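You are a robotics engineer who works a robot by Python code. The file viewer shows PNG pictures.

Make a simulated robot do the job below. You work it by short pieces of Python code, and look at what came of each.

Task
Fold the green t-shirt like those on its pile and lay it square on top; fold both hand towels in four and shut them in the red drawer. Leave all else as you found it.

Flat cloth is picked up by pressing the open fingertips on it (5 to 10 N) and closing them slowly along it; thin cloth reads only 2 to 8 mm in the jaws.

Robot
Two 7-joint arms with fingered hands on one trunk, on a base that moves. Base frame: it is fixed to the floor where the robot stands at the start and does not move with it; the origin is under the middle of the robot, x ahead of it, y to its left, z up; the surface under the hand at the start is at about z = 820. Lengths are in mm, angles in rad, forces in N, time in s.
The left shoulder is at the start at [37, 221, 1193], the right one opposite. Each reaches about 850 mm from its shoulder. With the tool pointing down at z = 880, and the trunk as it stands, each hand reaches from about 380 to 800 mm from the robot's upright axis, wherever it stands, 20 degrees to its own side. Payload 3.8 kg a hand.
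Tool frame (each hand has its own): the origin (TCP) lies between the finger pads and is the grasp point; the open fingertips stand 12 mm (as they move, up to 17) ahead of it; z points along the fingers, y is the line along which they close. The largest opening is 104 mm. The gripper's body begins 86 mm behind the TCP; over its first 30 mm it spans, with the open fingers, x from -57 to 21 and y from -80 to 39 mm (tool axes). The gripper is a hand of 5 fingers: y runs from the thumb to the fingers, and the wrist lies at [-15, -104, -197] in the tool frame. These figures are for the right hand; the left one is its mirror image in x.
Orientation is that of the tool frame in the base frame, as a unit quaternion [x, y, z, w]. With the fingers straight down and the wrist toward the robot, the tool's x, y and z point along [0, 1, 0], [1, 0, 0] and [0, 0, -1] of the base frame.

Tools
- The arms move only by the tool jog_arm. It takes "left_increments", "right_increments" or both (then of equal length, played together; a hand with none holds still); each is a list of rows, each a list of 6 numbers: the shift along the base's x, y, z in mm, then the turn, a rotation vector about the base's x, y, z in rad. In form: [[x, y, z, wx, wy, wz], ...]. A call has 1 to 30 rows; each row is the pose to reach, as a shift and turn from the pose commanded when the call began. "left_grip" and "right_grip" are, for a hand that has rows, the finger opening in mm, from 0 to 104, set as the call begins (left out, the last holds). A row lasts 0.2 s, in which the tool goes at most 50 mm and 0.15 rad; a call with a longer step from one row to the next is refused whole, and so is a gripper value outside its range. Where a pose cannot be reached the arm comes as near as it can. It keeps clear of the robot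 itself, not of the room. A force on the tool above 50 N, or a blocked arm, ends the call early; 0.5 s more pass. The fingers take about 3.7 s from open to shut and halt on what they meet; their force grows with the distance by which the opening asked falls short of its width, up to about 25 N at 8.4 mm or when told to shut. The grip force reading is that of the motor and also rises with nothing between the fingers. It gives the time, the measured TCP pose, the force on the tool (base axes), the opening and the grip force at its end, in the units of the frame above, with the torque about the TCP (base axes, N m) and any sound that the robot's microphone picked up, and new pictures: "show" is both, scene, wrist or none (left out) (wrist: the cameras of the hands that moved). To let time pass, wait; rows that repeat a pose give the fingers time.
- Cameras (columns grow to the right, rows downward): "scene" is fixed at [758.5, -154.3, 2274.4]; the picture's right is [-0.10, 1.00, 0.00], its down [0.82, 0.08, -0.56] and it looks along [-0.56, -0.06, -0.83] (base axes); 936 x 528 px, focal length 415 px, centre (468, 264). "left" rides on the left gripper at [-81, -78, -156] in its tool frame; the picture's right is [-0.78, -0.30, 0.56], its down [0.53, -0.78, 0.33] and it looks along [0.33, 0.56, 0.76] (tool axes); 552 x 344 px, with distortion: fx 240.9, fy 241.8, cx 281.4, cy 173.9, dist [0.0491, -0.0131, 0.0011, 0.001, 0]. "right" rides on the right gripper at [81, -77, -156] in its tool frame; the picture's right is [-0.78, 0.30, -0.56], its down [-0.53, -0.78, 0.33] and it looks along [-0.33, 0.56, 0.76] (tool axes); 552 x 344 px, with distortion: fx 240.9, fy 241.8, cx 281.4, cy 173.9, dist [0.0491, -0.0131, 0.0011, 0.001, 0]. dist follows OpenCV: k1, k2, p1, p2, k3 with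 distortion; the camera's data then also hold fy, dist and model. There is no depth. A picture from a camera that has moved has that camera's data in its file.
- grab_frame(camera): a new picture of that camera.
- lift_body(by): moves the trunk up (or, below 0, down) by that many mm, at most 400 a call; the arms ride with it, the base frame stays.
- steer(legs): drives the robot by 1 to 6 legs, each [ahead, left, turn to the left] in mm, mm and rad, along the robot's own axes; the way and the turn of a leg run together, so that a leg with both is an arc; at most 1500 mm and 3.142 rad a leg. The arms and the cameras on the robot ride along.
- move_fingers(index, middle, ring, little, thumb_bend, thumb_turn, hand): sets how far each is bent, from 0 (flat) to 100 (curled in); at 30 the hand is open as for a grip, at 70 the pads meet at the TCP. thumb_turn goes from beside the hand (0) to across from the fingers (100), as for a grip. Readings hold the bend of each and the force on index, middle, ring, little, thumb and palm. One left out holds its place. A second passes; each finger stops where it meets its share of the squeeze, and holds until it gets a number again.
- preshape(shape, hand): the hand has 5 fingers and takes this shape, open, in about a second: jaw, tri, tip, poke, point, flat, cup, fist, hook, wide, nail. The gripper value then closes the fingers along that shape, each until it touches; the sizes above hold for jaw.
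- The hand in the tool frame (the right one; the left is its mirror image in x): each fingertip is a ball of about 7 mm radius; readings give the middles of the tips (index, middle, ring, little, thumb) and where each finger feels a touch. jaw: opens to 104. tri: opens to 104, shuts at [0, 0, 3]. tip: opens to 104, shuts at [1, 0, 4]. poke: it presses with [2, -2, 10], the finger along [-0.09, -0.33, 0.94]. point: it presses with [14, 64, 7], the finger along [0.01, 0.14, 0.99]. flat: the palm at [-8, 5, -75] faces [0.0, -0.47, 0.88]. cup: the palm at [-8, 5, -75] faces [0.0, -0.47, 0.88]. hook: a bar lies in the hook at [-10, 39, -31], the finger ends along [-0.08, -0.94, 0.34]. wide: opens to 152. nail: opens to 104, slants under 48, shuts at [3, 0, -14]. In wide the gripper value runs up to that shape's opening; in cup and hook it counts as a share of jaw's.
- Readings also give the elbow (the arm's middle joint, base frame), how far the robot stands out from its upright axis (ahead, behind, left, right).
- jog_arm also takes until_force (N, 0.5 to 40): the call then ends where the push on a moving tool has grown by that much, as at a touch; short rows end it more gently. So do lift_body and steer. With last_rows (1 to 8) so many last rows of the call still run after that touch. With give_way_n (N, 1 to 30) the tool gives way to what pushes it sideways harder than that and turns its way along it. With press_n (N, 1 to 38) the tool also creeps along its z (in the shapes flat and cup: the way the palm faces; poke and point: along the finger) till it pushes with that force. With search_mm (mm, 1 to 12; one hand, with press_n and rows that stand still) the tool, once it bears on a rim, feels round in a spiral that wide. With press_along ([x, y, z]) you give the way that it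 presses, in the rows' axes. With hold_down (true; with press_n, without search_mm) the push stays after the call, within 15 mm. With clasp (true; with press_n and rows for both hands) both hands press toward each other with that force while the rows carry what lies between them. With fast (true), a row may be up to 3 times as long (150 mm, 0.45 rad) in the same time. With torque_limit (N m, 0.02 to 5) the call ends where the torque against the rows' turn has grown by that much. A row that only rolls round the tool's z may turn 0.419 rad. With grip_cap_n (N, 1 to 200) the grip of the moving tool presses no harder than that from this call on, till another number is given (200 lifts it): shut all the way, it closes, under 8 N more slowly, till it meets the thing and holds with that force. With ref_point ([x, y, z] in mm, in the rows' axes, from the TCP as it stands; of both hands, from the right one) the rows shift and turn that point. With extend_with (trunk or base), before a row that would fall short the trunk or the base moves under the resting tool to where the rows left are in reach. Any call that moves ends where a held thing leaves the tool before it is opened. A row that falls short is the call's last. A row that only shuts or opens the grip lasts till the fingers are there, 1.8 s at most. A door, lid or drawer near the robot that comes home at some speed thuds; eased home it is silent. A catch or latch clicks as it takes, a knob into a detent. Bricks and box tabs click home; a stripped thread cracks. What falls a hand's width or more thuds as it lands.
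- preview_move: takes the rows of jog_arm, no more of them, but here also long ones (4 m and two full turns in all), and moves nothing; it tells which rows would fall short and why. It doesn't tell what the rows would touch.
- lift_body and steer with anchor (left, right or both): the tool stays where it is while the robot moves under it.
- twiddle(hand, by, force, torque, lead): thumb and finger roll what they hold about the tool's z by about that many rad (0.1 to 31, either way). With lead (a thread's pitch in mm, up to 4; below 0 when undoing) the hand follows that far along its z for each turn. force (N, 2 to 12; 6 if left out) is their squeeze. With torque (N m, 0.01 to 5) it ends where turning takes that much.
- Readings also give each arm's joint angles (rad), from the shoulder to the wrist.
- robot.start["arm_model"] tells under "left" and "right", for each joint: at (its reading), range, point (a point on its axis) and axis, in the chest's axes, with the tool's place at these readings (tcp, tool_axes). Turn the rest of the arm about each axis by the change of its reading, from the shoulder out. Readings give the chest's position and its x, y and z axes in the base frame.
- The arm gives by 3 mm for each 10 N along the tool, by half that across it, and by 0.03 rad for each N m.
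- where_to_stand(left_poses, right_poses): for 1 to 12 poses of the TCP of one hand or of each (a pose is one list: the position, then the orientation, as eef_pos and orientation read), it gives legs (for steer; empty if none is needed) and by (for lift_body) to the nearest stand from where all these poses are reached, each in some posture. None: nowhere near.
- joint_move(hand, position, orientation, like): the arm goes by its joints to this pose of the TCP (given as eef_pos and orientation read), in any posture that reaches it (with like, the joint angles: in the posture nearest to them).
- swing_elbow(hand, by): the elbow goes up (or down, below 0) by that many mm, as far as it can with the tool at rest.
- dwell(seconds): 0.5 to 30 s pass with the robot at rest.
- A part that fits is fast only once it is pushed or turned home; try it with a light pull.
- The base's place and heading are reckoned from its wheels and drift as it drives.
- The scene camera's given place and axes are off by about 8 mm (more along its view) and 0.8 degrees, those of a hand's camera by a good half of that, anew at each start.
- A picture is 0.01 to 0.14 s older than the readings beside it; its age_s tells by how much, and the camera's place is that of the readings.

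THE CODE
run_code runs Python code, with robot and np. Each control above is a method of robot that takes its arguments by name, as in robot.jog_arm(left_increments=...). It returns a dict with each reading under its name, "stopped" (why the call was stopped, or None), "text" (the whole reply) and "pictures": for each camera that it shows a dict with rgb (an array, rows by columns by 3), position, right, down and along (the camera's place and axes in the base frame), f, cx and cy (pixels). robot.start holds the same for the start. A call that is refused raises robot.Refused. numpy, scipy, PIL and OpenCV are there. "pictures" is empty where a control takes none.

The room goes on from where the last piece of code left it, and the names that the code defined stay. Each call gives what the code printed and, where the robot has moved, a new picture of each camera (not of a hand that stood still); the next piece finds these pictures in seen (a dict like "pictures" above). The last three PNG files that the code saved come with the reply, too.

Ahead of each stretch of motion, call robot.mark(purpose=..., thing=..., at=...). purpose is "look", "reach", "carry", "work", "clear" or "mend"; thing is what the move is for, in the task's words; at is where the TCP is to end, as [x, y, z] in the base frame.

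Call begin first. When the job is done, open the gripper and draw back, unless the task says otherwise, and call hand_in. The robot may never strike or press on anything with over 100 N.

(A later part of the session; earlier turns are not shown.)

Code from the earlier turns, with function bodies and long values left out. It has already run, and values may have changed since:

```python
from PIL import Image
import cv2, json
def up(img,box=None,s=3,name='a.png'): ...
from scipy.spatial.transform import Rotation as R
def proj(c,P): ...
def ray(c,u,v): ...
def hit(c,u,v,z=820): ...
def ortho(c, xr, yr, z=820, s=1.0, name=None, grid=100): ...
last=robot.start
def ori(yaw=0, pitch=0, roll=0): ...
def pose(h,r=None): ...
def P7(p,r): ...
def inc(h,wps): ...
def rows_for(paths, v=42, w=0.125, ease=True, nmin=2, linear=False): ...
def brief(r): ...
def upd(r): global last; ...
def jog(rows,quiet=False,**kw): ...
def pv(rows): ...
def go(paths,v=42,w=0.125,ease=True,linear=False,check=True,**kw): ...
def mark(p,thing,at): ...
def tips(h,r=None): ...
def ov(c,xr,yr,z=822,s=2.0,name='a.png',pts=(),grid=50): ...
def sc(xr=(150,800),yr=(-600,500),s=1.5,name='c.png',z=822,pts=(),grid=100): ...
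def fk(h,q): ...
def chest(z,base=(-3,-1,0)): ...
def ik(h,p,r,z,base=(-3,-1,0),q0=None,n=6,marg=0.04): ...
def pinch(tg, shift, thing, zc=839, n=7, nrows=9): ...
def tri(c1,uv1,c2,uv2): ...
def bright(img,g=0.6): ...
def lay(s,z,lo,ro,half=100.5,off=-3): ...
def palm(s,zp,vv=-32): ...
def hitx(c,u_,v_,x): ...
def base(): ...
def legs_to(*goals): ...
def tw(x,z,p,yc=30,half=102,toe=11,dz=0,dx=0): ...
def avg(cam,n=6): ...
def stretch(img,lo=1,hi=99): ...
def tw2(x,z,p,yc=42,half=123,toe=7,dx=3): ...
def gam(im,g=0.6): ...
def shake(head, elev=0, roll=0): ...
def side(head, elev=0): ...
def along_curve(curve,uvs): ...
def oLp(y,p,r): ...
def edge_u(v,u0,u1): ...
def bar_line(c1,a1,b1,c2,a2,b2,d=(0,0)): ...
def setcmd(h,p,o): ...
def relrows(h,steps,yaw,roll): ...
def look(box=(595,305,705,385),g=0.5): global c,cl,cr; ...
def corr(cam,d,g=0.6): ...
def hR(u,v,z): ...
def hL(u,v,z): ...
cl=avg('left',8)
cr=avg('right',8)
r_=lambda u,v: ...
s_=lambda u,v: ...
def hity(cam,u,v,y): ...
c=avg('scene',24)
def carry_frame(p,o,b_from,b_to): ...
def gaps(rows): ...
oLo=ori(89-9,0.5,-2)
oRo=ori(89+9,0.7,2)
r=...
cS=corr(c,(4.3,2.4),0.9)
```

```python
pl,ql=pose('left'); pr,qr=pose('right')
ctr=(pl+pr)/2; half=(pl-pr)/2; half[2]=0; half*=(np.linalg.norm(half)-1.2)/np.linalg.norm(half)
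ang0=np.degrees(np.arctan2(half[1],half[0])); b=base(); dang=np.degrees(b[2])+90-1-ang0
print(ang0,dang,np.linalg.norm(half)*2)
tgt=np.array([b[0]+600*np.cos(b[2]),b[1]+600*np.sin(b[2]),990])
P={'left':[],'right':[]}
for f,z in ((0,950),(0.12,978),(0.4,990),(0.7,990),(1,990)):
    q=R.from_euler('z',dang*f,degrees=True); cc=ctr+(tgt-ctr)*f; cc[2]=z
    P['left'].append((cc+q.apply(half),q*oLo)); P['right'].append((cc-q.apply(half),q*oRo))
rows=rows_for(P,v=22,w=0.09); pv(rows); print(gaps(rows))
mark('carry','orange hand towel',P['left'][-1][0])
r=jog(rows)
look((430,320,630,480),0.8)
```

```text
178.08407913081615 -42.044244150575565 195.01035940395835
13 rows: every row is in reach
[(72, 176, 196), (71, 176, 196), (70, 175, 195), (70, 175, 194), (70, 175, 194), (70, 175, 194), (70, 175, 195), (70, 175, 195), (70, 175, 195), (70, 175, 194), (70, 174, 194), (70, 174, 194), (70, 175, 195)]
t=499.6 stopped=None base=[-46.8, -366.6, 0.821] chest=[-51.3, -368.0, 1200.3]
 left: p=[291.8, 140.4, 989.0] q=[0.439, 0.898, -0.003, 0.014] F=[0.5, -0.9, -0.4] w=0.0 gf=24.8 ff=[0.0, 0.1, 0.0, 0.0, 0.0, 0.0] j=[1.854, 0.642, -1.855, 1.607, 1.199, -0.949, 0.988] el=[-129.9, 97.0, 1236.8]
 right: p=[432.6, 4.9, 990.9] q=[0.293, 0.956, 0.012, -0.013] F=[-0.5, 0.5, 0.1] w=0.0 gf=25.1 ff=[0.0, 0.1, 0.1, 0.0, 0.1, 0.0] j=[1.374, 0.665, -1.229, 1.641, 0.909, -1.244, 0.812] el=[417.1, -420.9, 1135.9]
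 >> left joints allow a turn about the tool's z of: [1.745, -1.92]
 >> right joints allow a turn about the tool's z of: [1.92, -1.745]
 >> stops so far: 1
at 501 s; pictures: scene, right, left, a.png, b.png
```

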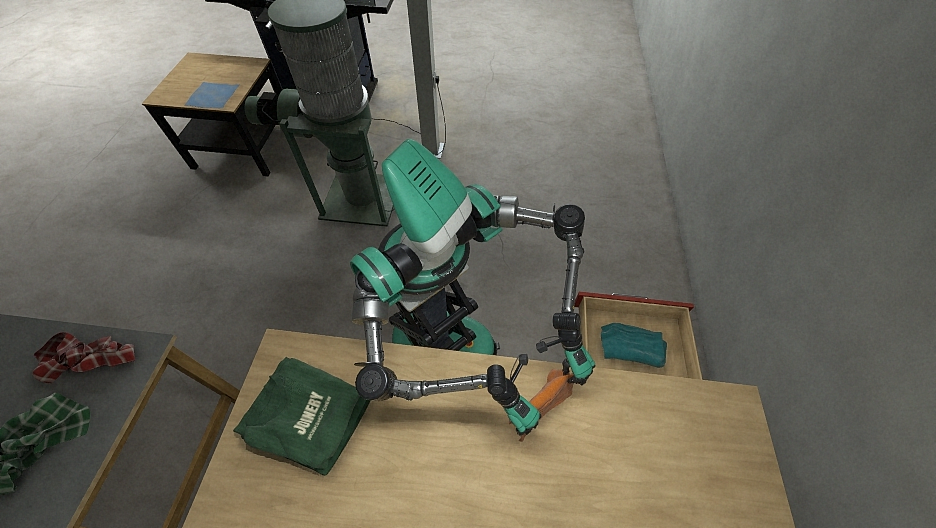

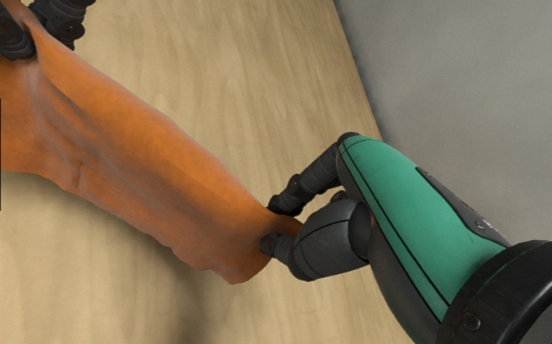

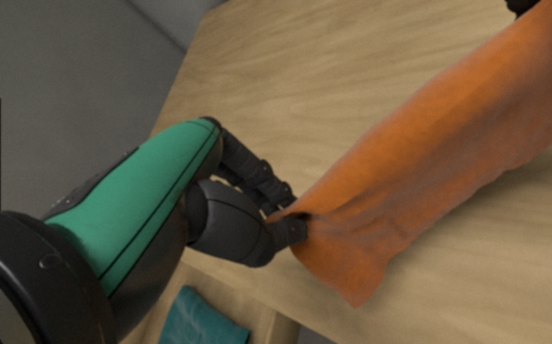

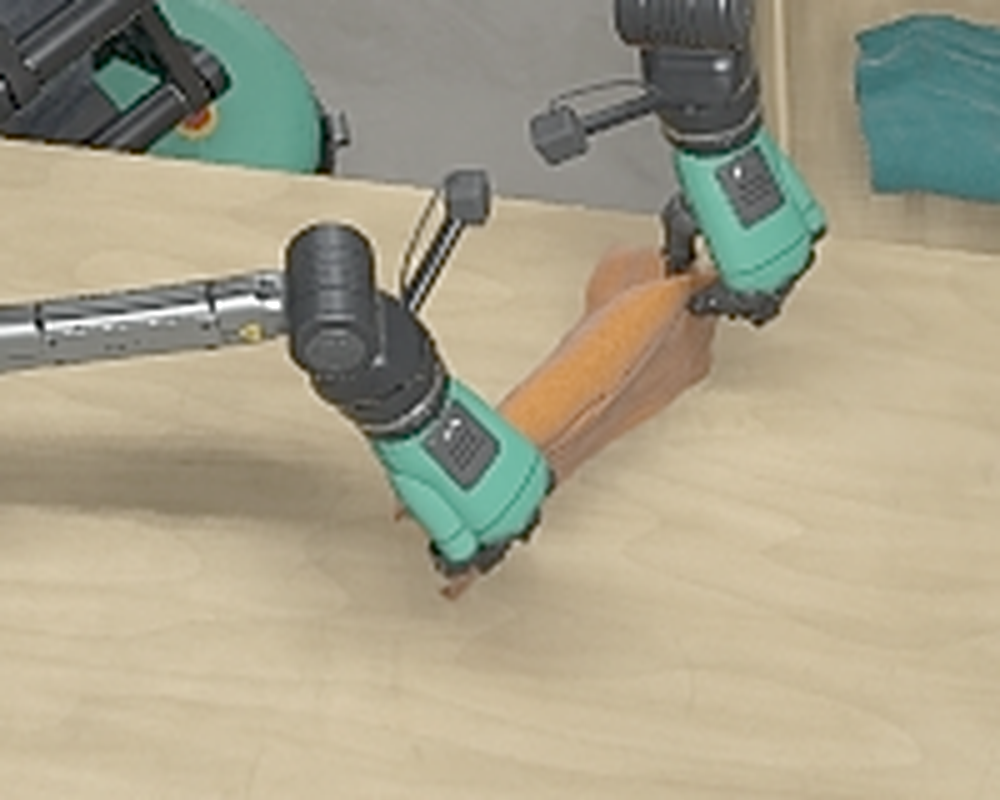

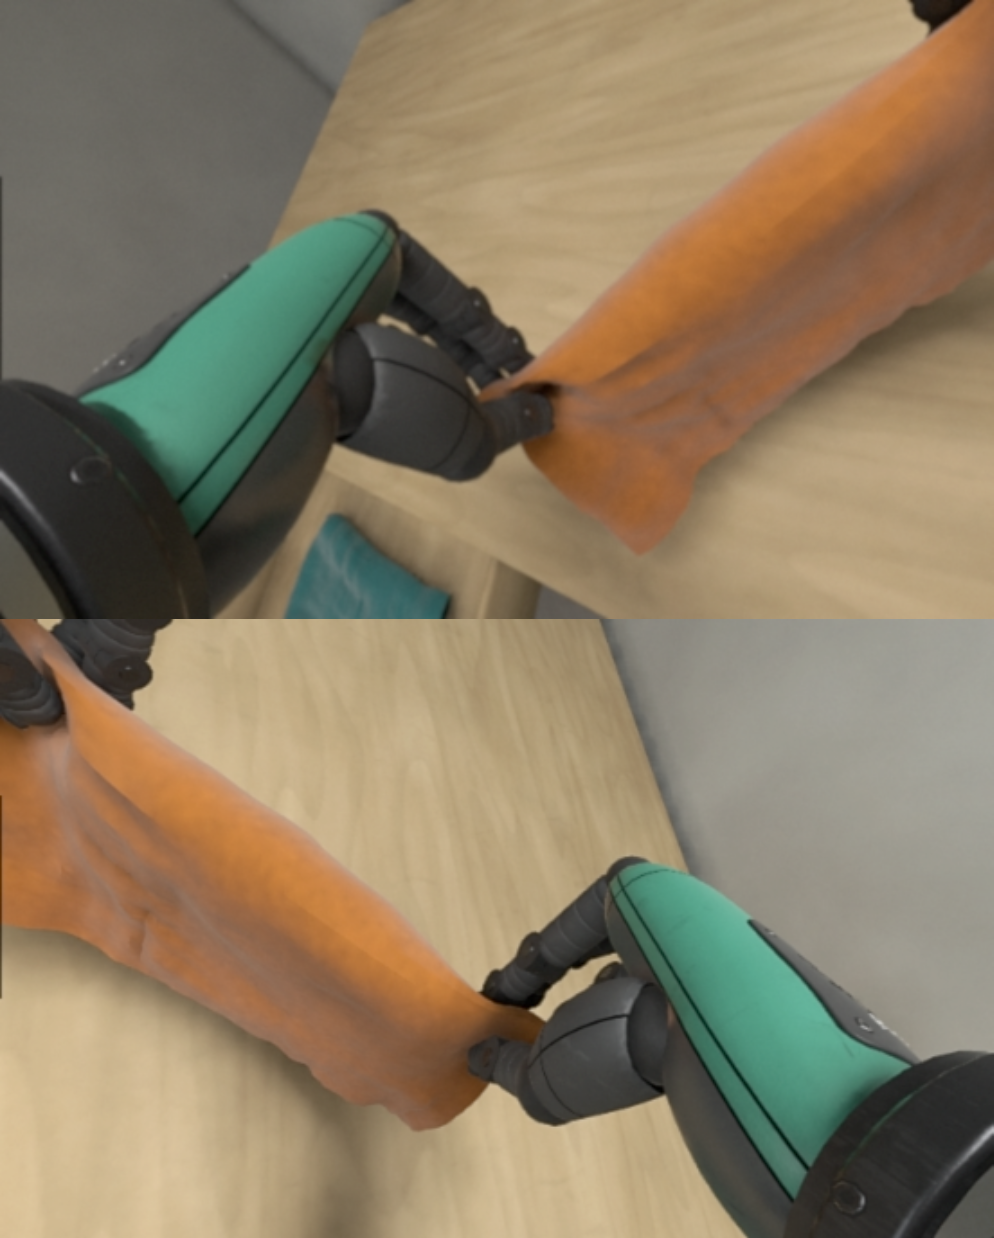

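```python
cR=corr(cr,(5.8,-0.4)); cL=corr(cl,(-4.1,5.3)); cS=corr(c,(4.3,2.4))
s5=lambda u,v:(430+(u+0.5)/5-0.5,320+(v+0.5)/5-0.5)
print('near fold corner',tri(cL,(640/1.8,553/1.8),cS,s5(610,250)),tri(cL,(640/1.8,553/1.8),cS,s5(587,300)))
print('near hem corner',tri(cR,(415/1.8,(1130-619)/1.8),cS,s5(398,517)))
print(tips('left')[[0,1,4]]); print(tips('right')[[0,1,4]])
hang0=dict(c=cS,pl=pose('left'),pr=pose('right'),b=base())
print(legs_to((-508,465,-0.005)))
mark('carry','orange hand towel',(95,562,990))
r=upd(robot.steer(legs=legs_to((-508,465,-0.005)))); brief(r)
look((560,260,760,420),0.6)
b1=ov(corr(cr,(5.8,-0.4),0.6),(-130,220),(250,700),712,1.6,None); b2=ov(corr(cl,(-4.1,5.3),0.6),(-130,220),(250,700),712,1.6,None)
Image.fromarray(np.hstack([b1,b2])).save('c.png')
```

```text
near fold corner (array([232., 107., 870.]), 13.4) (array([227., 118., 784.]), 46.6)
near hem corner (array([433., -40., 890.]), 1.9)
[[299.32908509 137.46034543 983.91951688]
 [289.14429908 151.84505519 983.93561806]
 [282.21386029 127.35952688 985.31326889]]
[[428.46623871  10.42082656 987.34015566]
 [439.9071581    3.67087265 985.82903495]
 [425.19035275  -9.2071679  986.59826297]]
[[-96.09402830140917, 973.7790385666748, -0.826]]
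t=507.0 stopped=None base=[-497.0, 492.6, -0.057] chest=[-500.2, 490.8, 1200.7]
 left: p=[110.5, 550.8, 988.9] q=[0.78, 0.626, -0.01, 0.012] F=[-0.3, -1.4, -0.4] w=0.0 gf=25.3 ff=[0.1, 0.1, 0.0, 0.0, 0.1, 0.1] j=[1.854, 0.642, -1.855, 1.606, 1.199, -0.949, 0.988] el=[-193.2, 848.0, 1237.0]
 right: p=[95.7, 355.5, 990.3] q=[0.671, 0.741, 0.018, -0.008] F=[0.2, 1.4, 0.1] w=0.0 gf=24.9 ff=[0.0, 0.0, 0.0, 0.0, 0.0, 0.1] j=[1.372, 0.665, -1.229, 1.639, 0.911, -1.244, 0.81] el=[-243.3, 96.9, 1136.1]
 >> stops so far: 1
 >> cut short: leg 1
at 508 s; pictures: scene, right, left, a.png, b.png, c.png
```

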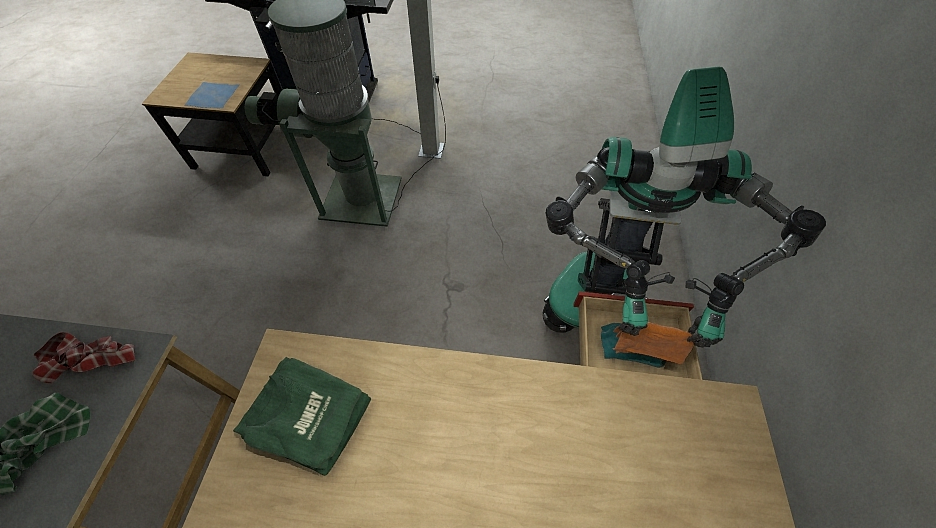

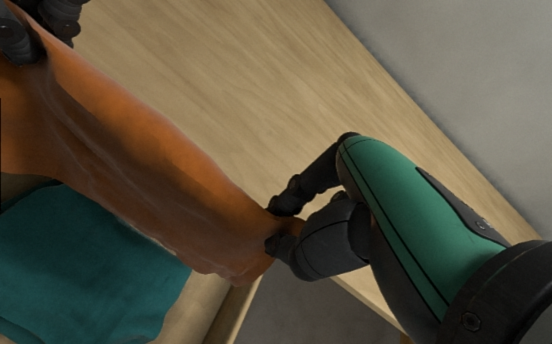

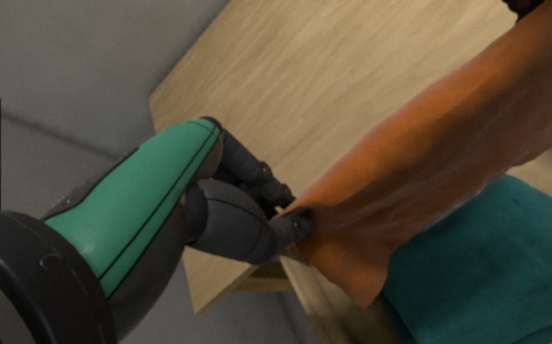

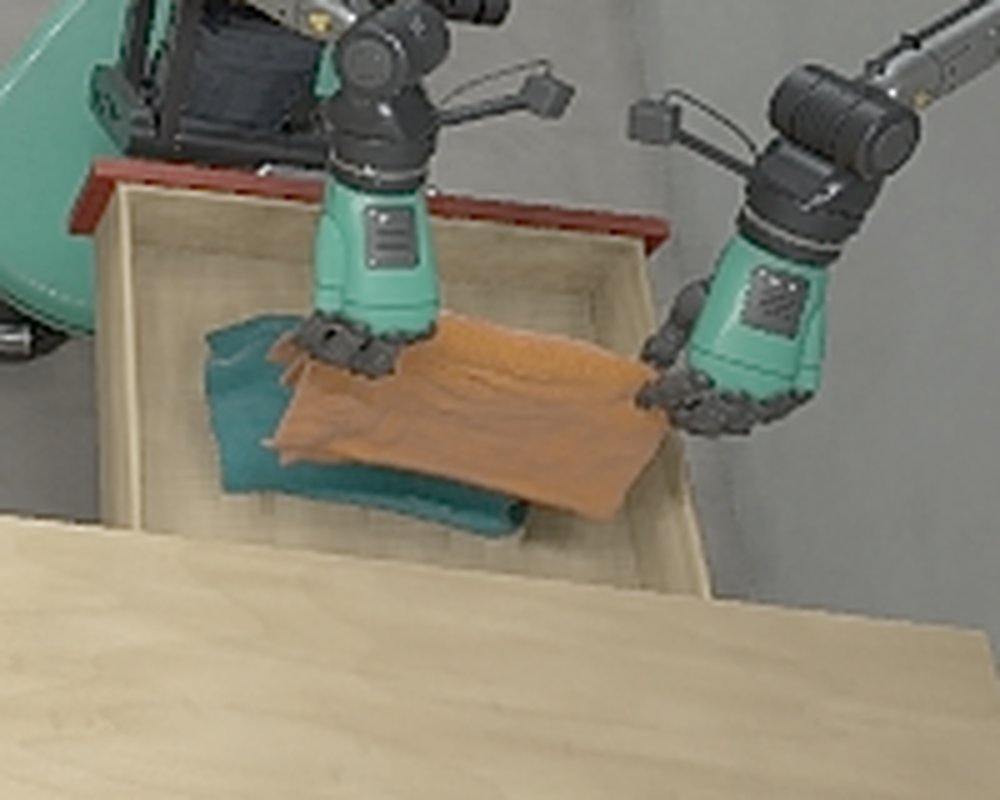

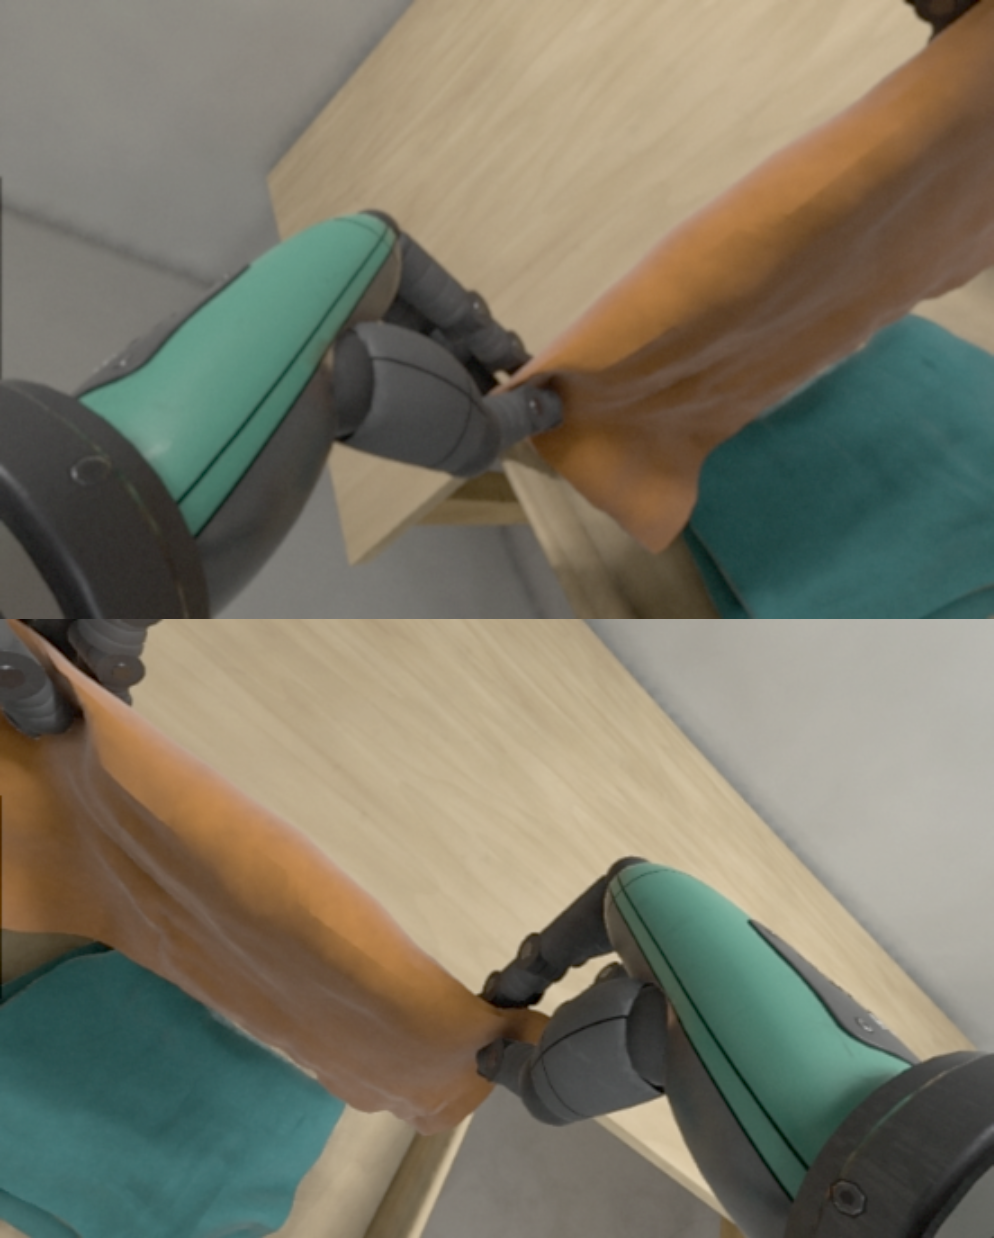

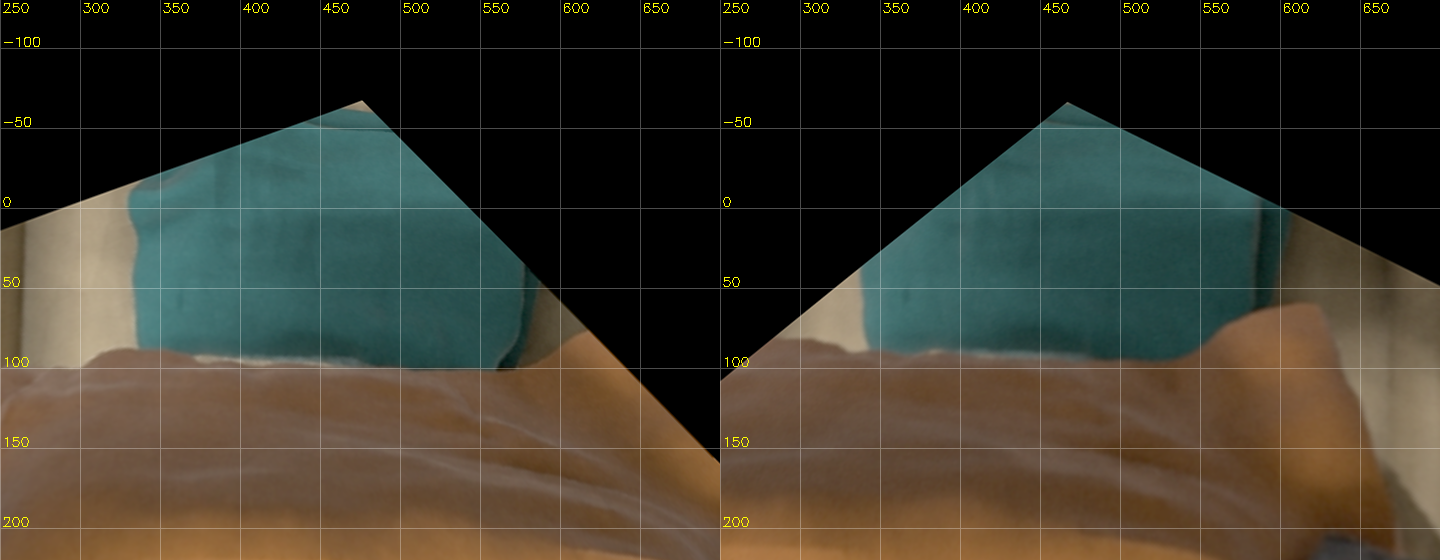

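```python
print(last['left_fingertips'],last['right_fingertips'])
cl=avg('left',6); cr=avg('right',6); c=avg('scene',12)
cR=corr(cr,(5.8,-0.4)); cL=corr(cl,(-4.1,5.3)); cS=corr(c,(4.3,2.4))
im=c['rgb'].copy().astype(np.uint8); S=7; box=(600,280,745,380)
big=cv2.resize(gam(im,0.7).astype(np.uint8)[box[1]:box[3],box[0]:box[2]],None,fx=S,fy=S,interpolation=cv2.INTER_CUBIC)
pts=[*tips('left'),*tips('right'),np.array(cl['position']),np.array(cr['position'])]
for p in pts:
    u,v=np.ravel(proj(cS,np.array(p)))[:2]; cv2.circle(big,(int((u-box[0]+0.5)*S),int((v-box[1]+0.5)*S)),8,(255,0,0),2)
Image.fromarray(big).save('a.png')
print('table corner',hit(cL,352/1.8,563/1.8,820).round(),'edge',hit(cL,455/1.8,478/1.8,820).round(),'edge R',hit(cR,625/1.8,(1120-619)/1.8,820).round(),hit(cR,725/1.8,(1205-619)/1.8,820).round())
s5=lambda u,v:(560+(u+0.5)/5-0.5,260+(v+0.5)/5-0.5)
print('scene corner',hit(cS,*s5(986,631),820).round(),hit(cS,*s5(0,515),820).round())
print('drawer left rim L',hit(cL,520/1.8,485/1.8,778).round(),hit(cL,578/1.8,612/1.8,778).round(),'right rim R',hit(cR,455/1.8,(1150-619)/1.8,778).round(),hit(cR,425/1.8,(1230-619)/1.8,778).round())
print('scene rims',hit(cS,*s5(705,590),778).round(),hit(cS,*s5(645,250),778).round(),hit(cS,*s5(135,520),778).round(),hit(cS,*s5(125,195),778).round())
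```

```text
[[-5.9, 3.3, 4.6], [12.9, 1.4, 4.4], [28.6, 0.6, -0.1], [43.2, 2.2, -12.4], [-8.4, -15.8, 4.5]] [[7.5, 1.5, 3.8], [-6.6, 3.4, 6.9], [-27.4, -1.1, -0.4], [-42.2, 2.1, -11.9], [-4.8, -14.5, 3.4]]
table corner [190. 846. 820.] edge [183. 708. 820.] edge R [181. 110. 820.] [169. -40. 820.]
scene corner [205. 828. 820.] [188. 139. 820.]
drawer left rim L [156. 675. 778.] [ 54. 680. 778.] right rim R [ 87. 248. 778.] [ 29. 246. 778.]
scene rims [178. 660. 778.] [-103.  673.  778.] [166. 248. 778.] [-113.  258.  778.]
at 508 s; pictures: a.png
```

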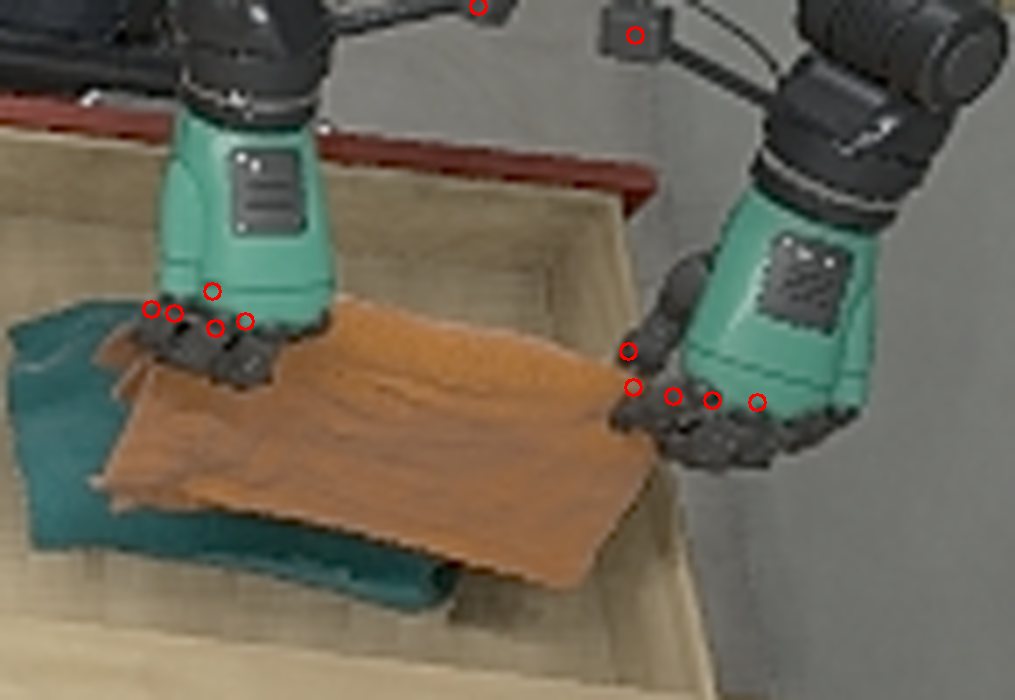

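```python
p0,q0=hang0['pl']; p1,q1=pose('left')
pr0=hang0['pr'][0]; pr1=pose('right')[0]
a0=np.arctan2(*(p0-pr0)[1::-1]); a1=np.arctan2(*(p1-pr1)[1::-1]); Q=R.from_euler('z',a1-a0)
m0=(p0+pr0)/2+[2,-2,0]; m1=(p1+pr1)/2
def moved(cam,T):
    k=dict(cam); k['position']=T(np.array(cam['position']))
    for n in('right','down','along'): k[n]=Q.apply(cam[n])
    return k
cA=moved(hang0['c'],lambda p:Q.apply(p-m0)+m1)
cB=dict(cS); cB['position']=np.array(cS['position'])-[15,-2,0]
sA=lambda u,v:(430+(u+0.5)/5-0.5,320+(v+0.5)/5-0.5)
print('far fold corner',tri(cA,sA(710,375),cB,s5(605,517)))
print('far hem corner a',tri(cA,sA(455,598),cB,s5(283,463)),'b',tri(cA,sA(443,594),cB,s5(265,443)))
print('near hem corner',tri(cA,sA(398,517),cB,s5(270,357)),tri(cA,sA(398,517),cB,s5(283,382)),tri(cR,(425/1.8,(1133-619)/1.8),cB,s5(270,357)),tri(cR,(425/1.8,(1133-619)/1.8),cB,s5(283,382)))
print('near fold corner',tri(cA,sA(592,265),cL,(655/1.8,551/1.8)),tri(cA,sA(612,248),cL,(655/1.8,551/1.8)),tri(cR,(0,(930-619)/1.8),cL,(690/1.8,515/1.8)))
print('near hem kink',tri(cR,(140/1.8,(965-619)/1.8),cL,(735/1.8,437/1.8)))
print(p1,pr1)
```

```text
far fold corner (array([146., 559., 856.]), 4.1)
far hem corner a (array([118., 338., 835.]), 14.3) b (array([110., 327., 848.]), 5.0)
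near hem corner (array([ 60., 329., 886.]), 3.5) (array([ 58., 344., 844.]), 8.6) (array([ 63., 324., 893.]), 0.9) (array([ 71., 328., 885.]), 19.5)
near fold corner (array([ 44., 574., 844.]), 19.1) (array([ 45., 575., 869.]), 1.5) (array([ 50., 547., 869.]), 2.4)
near hem kink (array([ 69., 501., 854.]), 3.4)
[110.5 550.8 988.9] [ 95.7 355.5 990.3]
at 508 s; pictures: none, as the robot has not moved
```

```python
yL,yR=-10.8,7.4
OL=lambda pt:ori(yL,pt,-2); OR=lambda pt:ori(yR,pt,2)
P={'left':[((20,556,955),OL(0)),((-42,560,892),OL(-4)),((-68,561,860),OL(-9))],
   'right':[((9,361,958),OR(0)),((-51,365.5,897),OR(-4)),((-77,366.5,867),OR(-9))]}
mark('carry','orange hand towel',(-68,561,860))
r=go(P,v=24)
print(last['left_fingertips'],last['right_fingertips'])
look((580,265,730,385),0.55)
```

```text
t=510.4 stopped=None base=[-497.0, 492.6, -0.057] chest=[-500.2, 490.8, 1200.0]
 left: p=[-68.5, 560.6, 860.3] q=[0.766, 0.638, -0.064, -0.048] F=[-0.1, -0.5, 0.0] w=0.0 gf=25.1 ff=[0.0, 0.0, 0.1, 0.1, 0.0, 0.0] j=[1.693, 0.817, -2.002, 2.124, 0.852, -1.059, 1.445] el=[-218.1, 890.9, 1191.1]
 right: p=[-77.0, 366.8, 867.0] q=[0.661, 0.746, -0.049, -0.065] F=[0.4, 0.4, 0.1] w=0.0 gf=24.9 ff=[0.1, 0.0, 0.0, 0.0, 0.0, 0.0] j=[1.107, 0.89, -1.354, 2.126, 0.75, -1.292, 1.094] el=[-306.1, 50.1, 1093.1]
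 >> left joints allow a turn about the tool's z of: [0.698, -1.92]
 >> right joints allow a turn about the tool's z of: [1.92, -3.665]
 >> stops so far: 1
[[-6.4, 3.3, 3.9], [12.2, 0.9, 4.7], [28.6, 0.6, -0.1], [43.2, 2.2, -12.4], [-8.4, -15.8, 4.5]] [[7.5, 1.5, 3.8], [-6.6, 3.4, 6.9], [-27.4, -1.1, -0.4], [-42.2, 2.1, -11.9], [-4.9, -15.3, 2.9]]
at 511 s; pictures: scene, right, left, a.png, b.png
```

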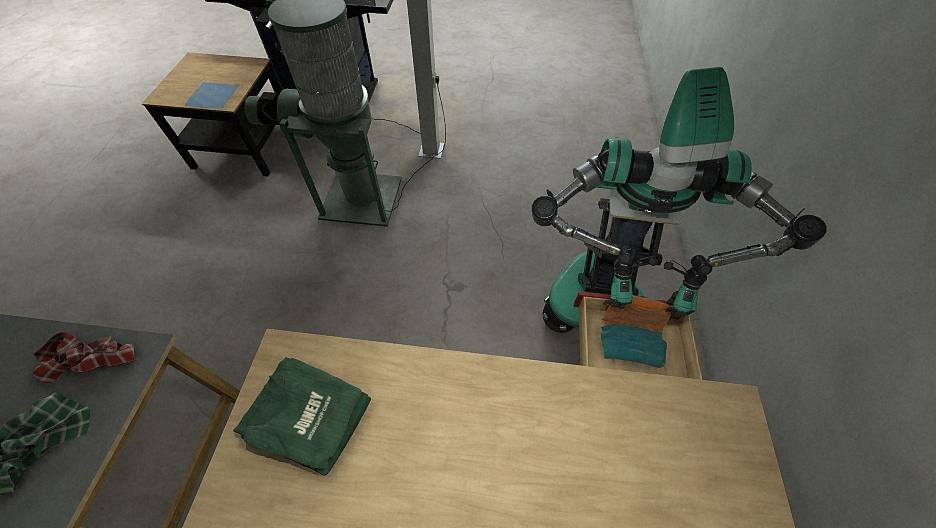

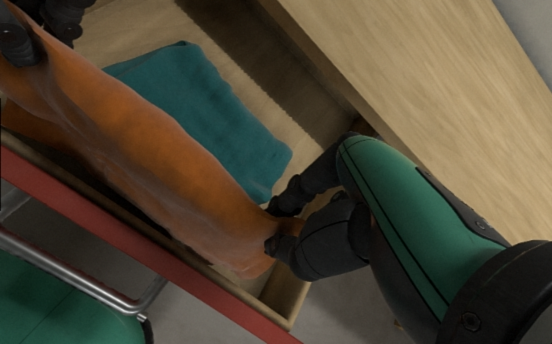

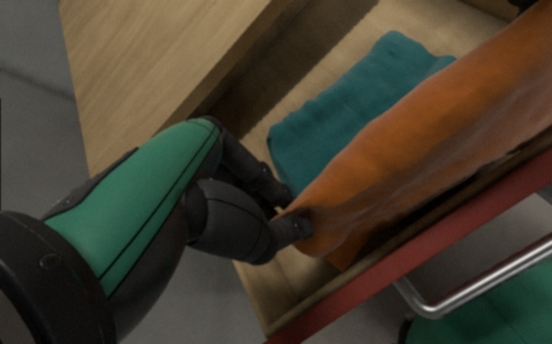

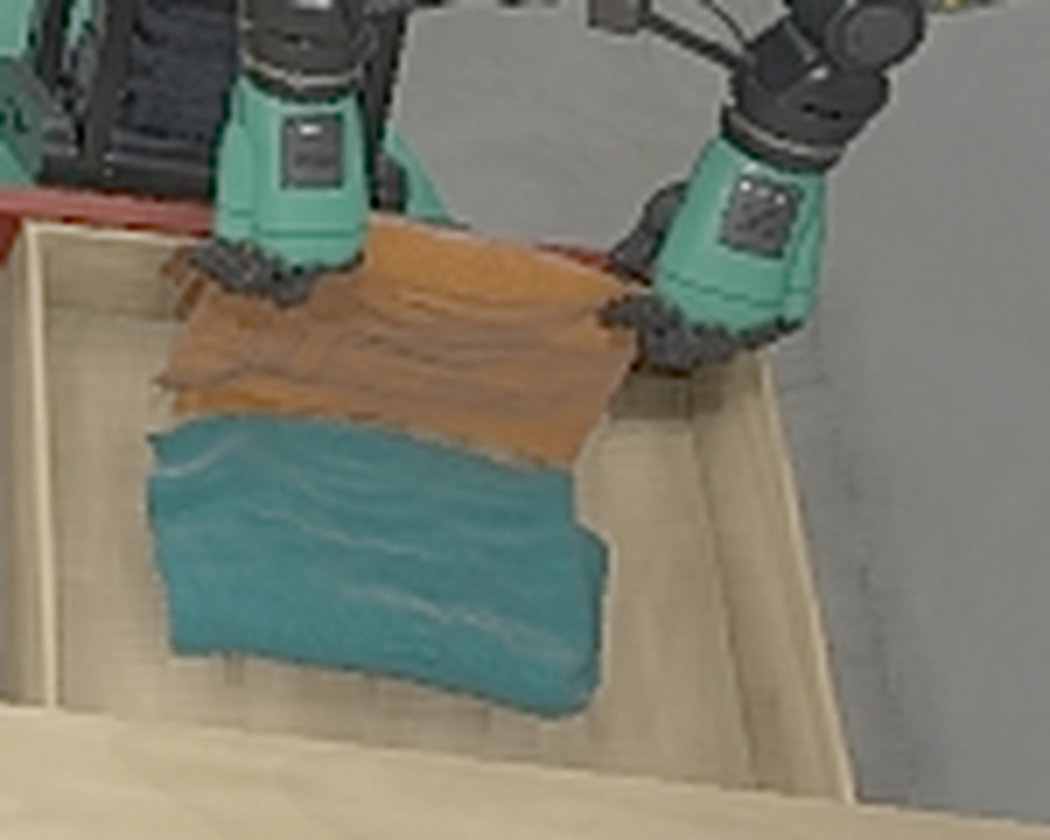

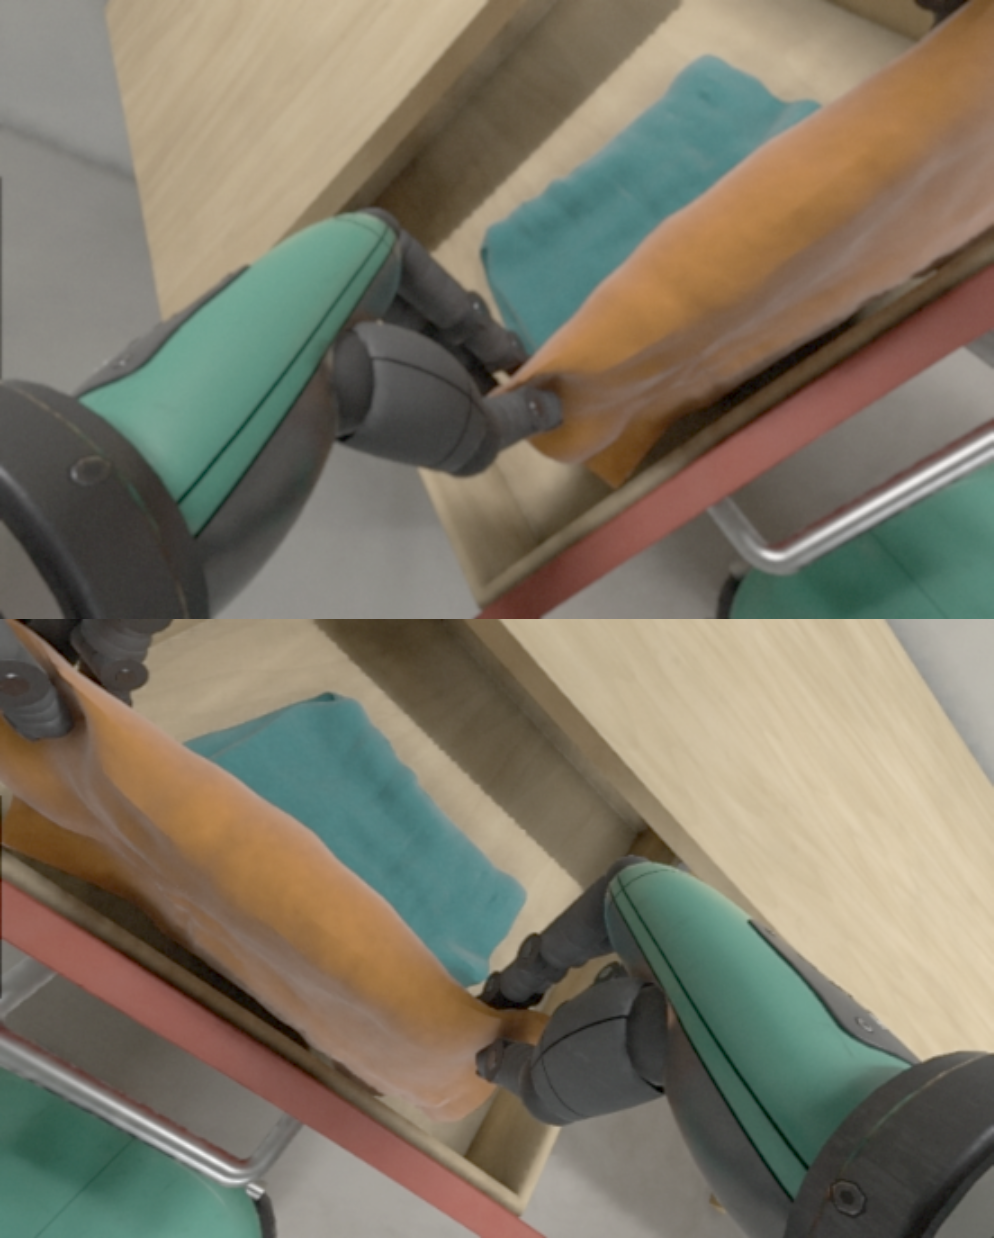

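```python
P={'left':[((-40,560,853),OL(-10)),((4,559,839),OL(-10)),((43,558,821),OL(-10)),((74,557,790),OL(-10)),((95,557,753),OL(-10))],
   'right':[((-49,365.5,862),OR(-10)),((-5,364.5,848),OR(-10)),((34,363.5,827),OR(-10)),((66,362.5,792),OR(-10)),((87,362.5,752),OR(-10))]}
mark('work','orange hand towel',(95,557,753))
r=go(P,v=13)
look((595,305,705,385),0.55)
```

```text
t=515.2 stopped=None base=[-497.0, 492.6, -0.057] chest=[-500.2, 490.9, 1200.0]
 left: p=[95.1, 557.1, 752.7] q=[0.768, 0.634, -0.068, -0.055] F=[-0.5, -0.4, 0.7] w=0.0 gf=24.7 ff=[0.0, 0.0, 0.0, 0.0, 0.1, 0.1] j=[1.461, 0.424, -1.983, 1.199, 1.148, -0.693, 0.97] el=[-174.1, 790.1, 1129.9]
 right: p=[86.8, 362.7, 752.4] q=[0.657, 0.749, -0.057, -0.069] F=[0.0, 1.3, 1.0] w=0.0 gf=24.9 ff=[0.0, 0.1, 0.0, 0.0, 0.0, 0.0] j=[1.117, 0.443, -1.396, 1.169, 0.867, -0.918, 0.682] el=[-239.9, 156.0, 1058.0]
 >> left joints allow a turn about the tool's z of: [0.349, -1.222]
 >> right joints allow a turn about the tool's z of: [1.222, -1.047]
 >> stops so far: 1
at 515 s; pictures: scene, right, left, a.png, b.png
```

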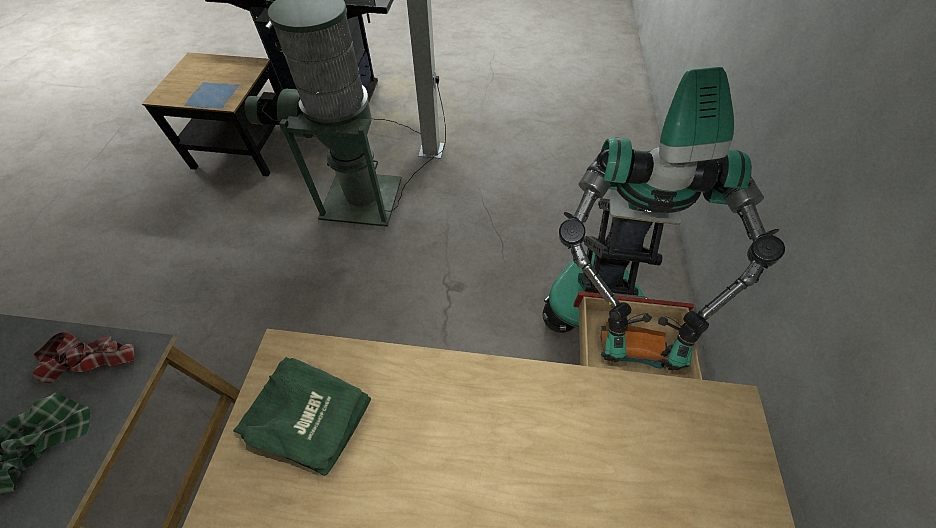

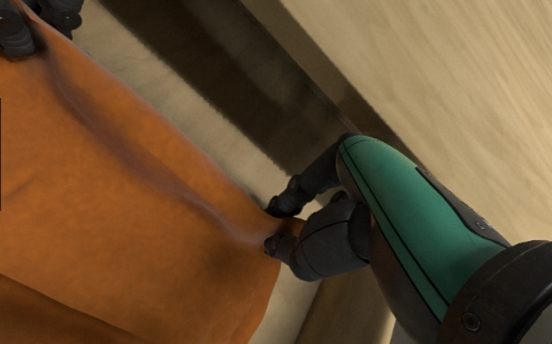

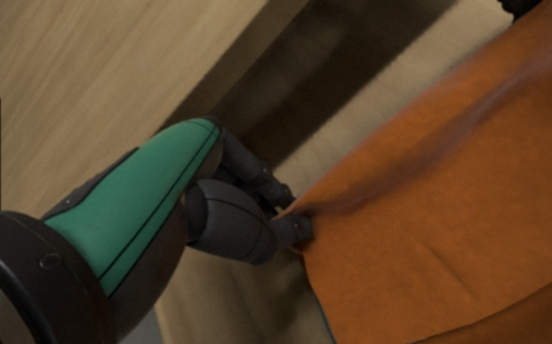

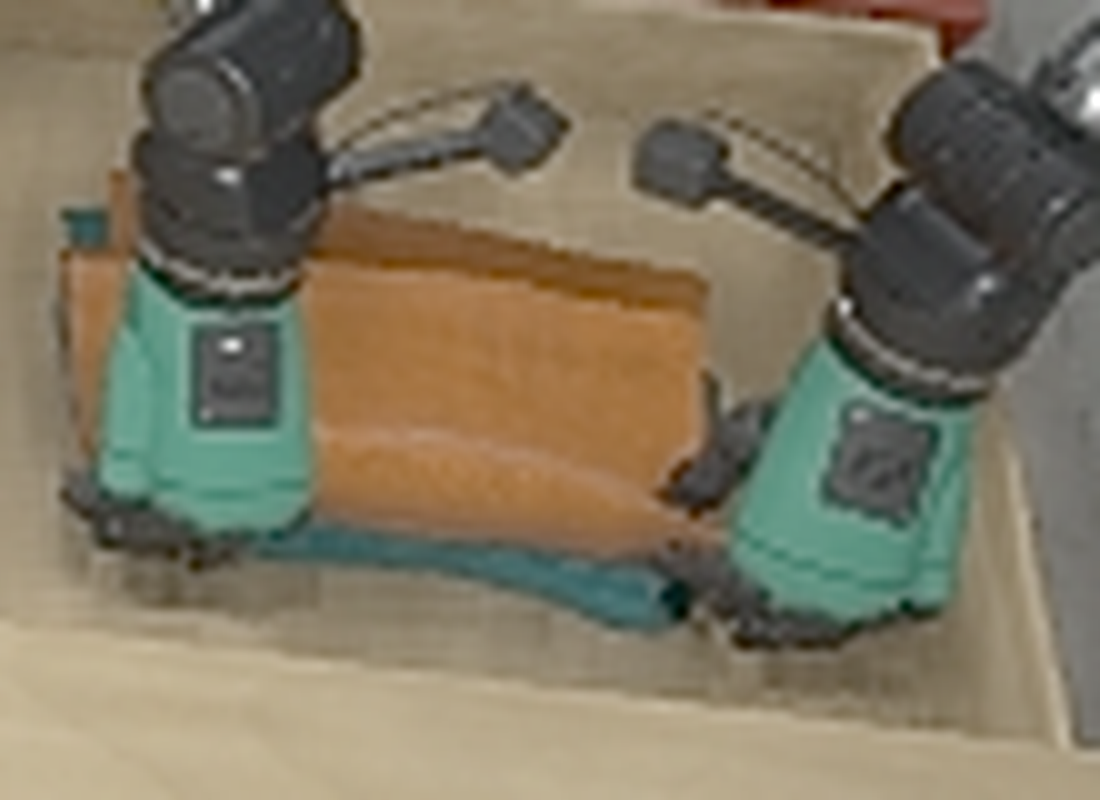

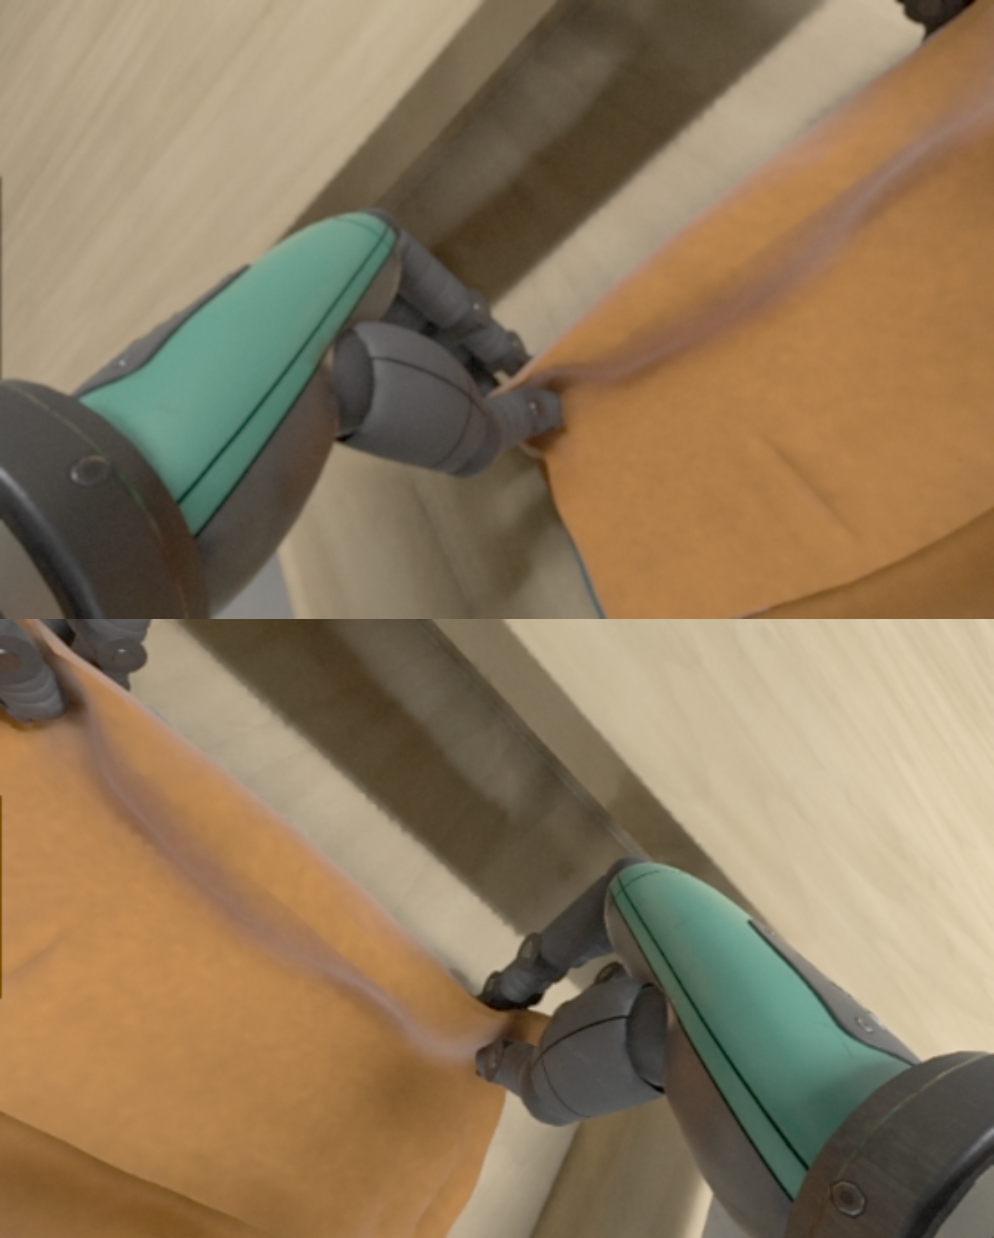

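```python
steps=[(1,-2,-10),(3,-3,-10),(8,-3,-9),(15,-2,-7),(21,0,-4),(24,6,-1),(24,18,2),(20,36,3)]
rows={'left':relrows('left',steps,yL,-2),'right':relrows('right',steps,yR,2)}
pv(rows)
mark('clear','orange hand towel',(115,557,789))
r=jog(rows,left_grip=30,right_grip=30)
look((595,305,705,385),0.55)
```

```text
8 rows: every row is in reach
t=517.3 stopped=None base=[-497.1, 492.6, -0.057] chest=[-500.6, 490.9, 1200.2]
 left: p=[115.0, 557.3, 789.4] q=[0.769, 0.638, 0.004, 0.028] F=[-0.3, -0.2, 0.1] w=30.3 gf=0.0 ff=[0.0, 0.0, 0.1, 0.0, 0.0, 0.0] j=[1.497, 0.52, -1.979, 1.381, 0.742, -0.667, 1.309] el=[-181.0, 815.9, 1141.9]
 right: p=[106.7, 362.2, 788.7] q=[0.659, 0.751, 0.035, 0.005] F=[-0.1, -0.4, 0.7] w=31.1 gf=0.1 ff=[0.1, 0.0, 0.0, 0.0, 0.0, 0.0] j=[1.079, 0.552, -1.356, 1.363, 0.606, -0.815, 0.876] el=[-257.0, 127.0, 1056.9]
 >> left joints allow a turn about the tool's z of: [0.349, -1.571]
 >> right joints allow a turn about the tool's z of: [1.571, -0.524]
 >> stops so far: 1
at 517 s; pictures: scene, right, left, a.png, b.png
```

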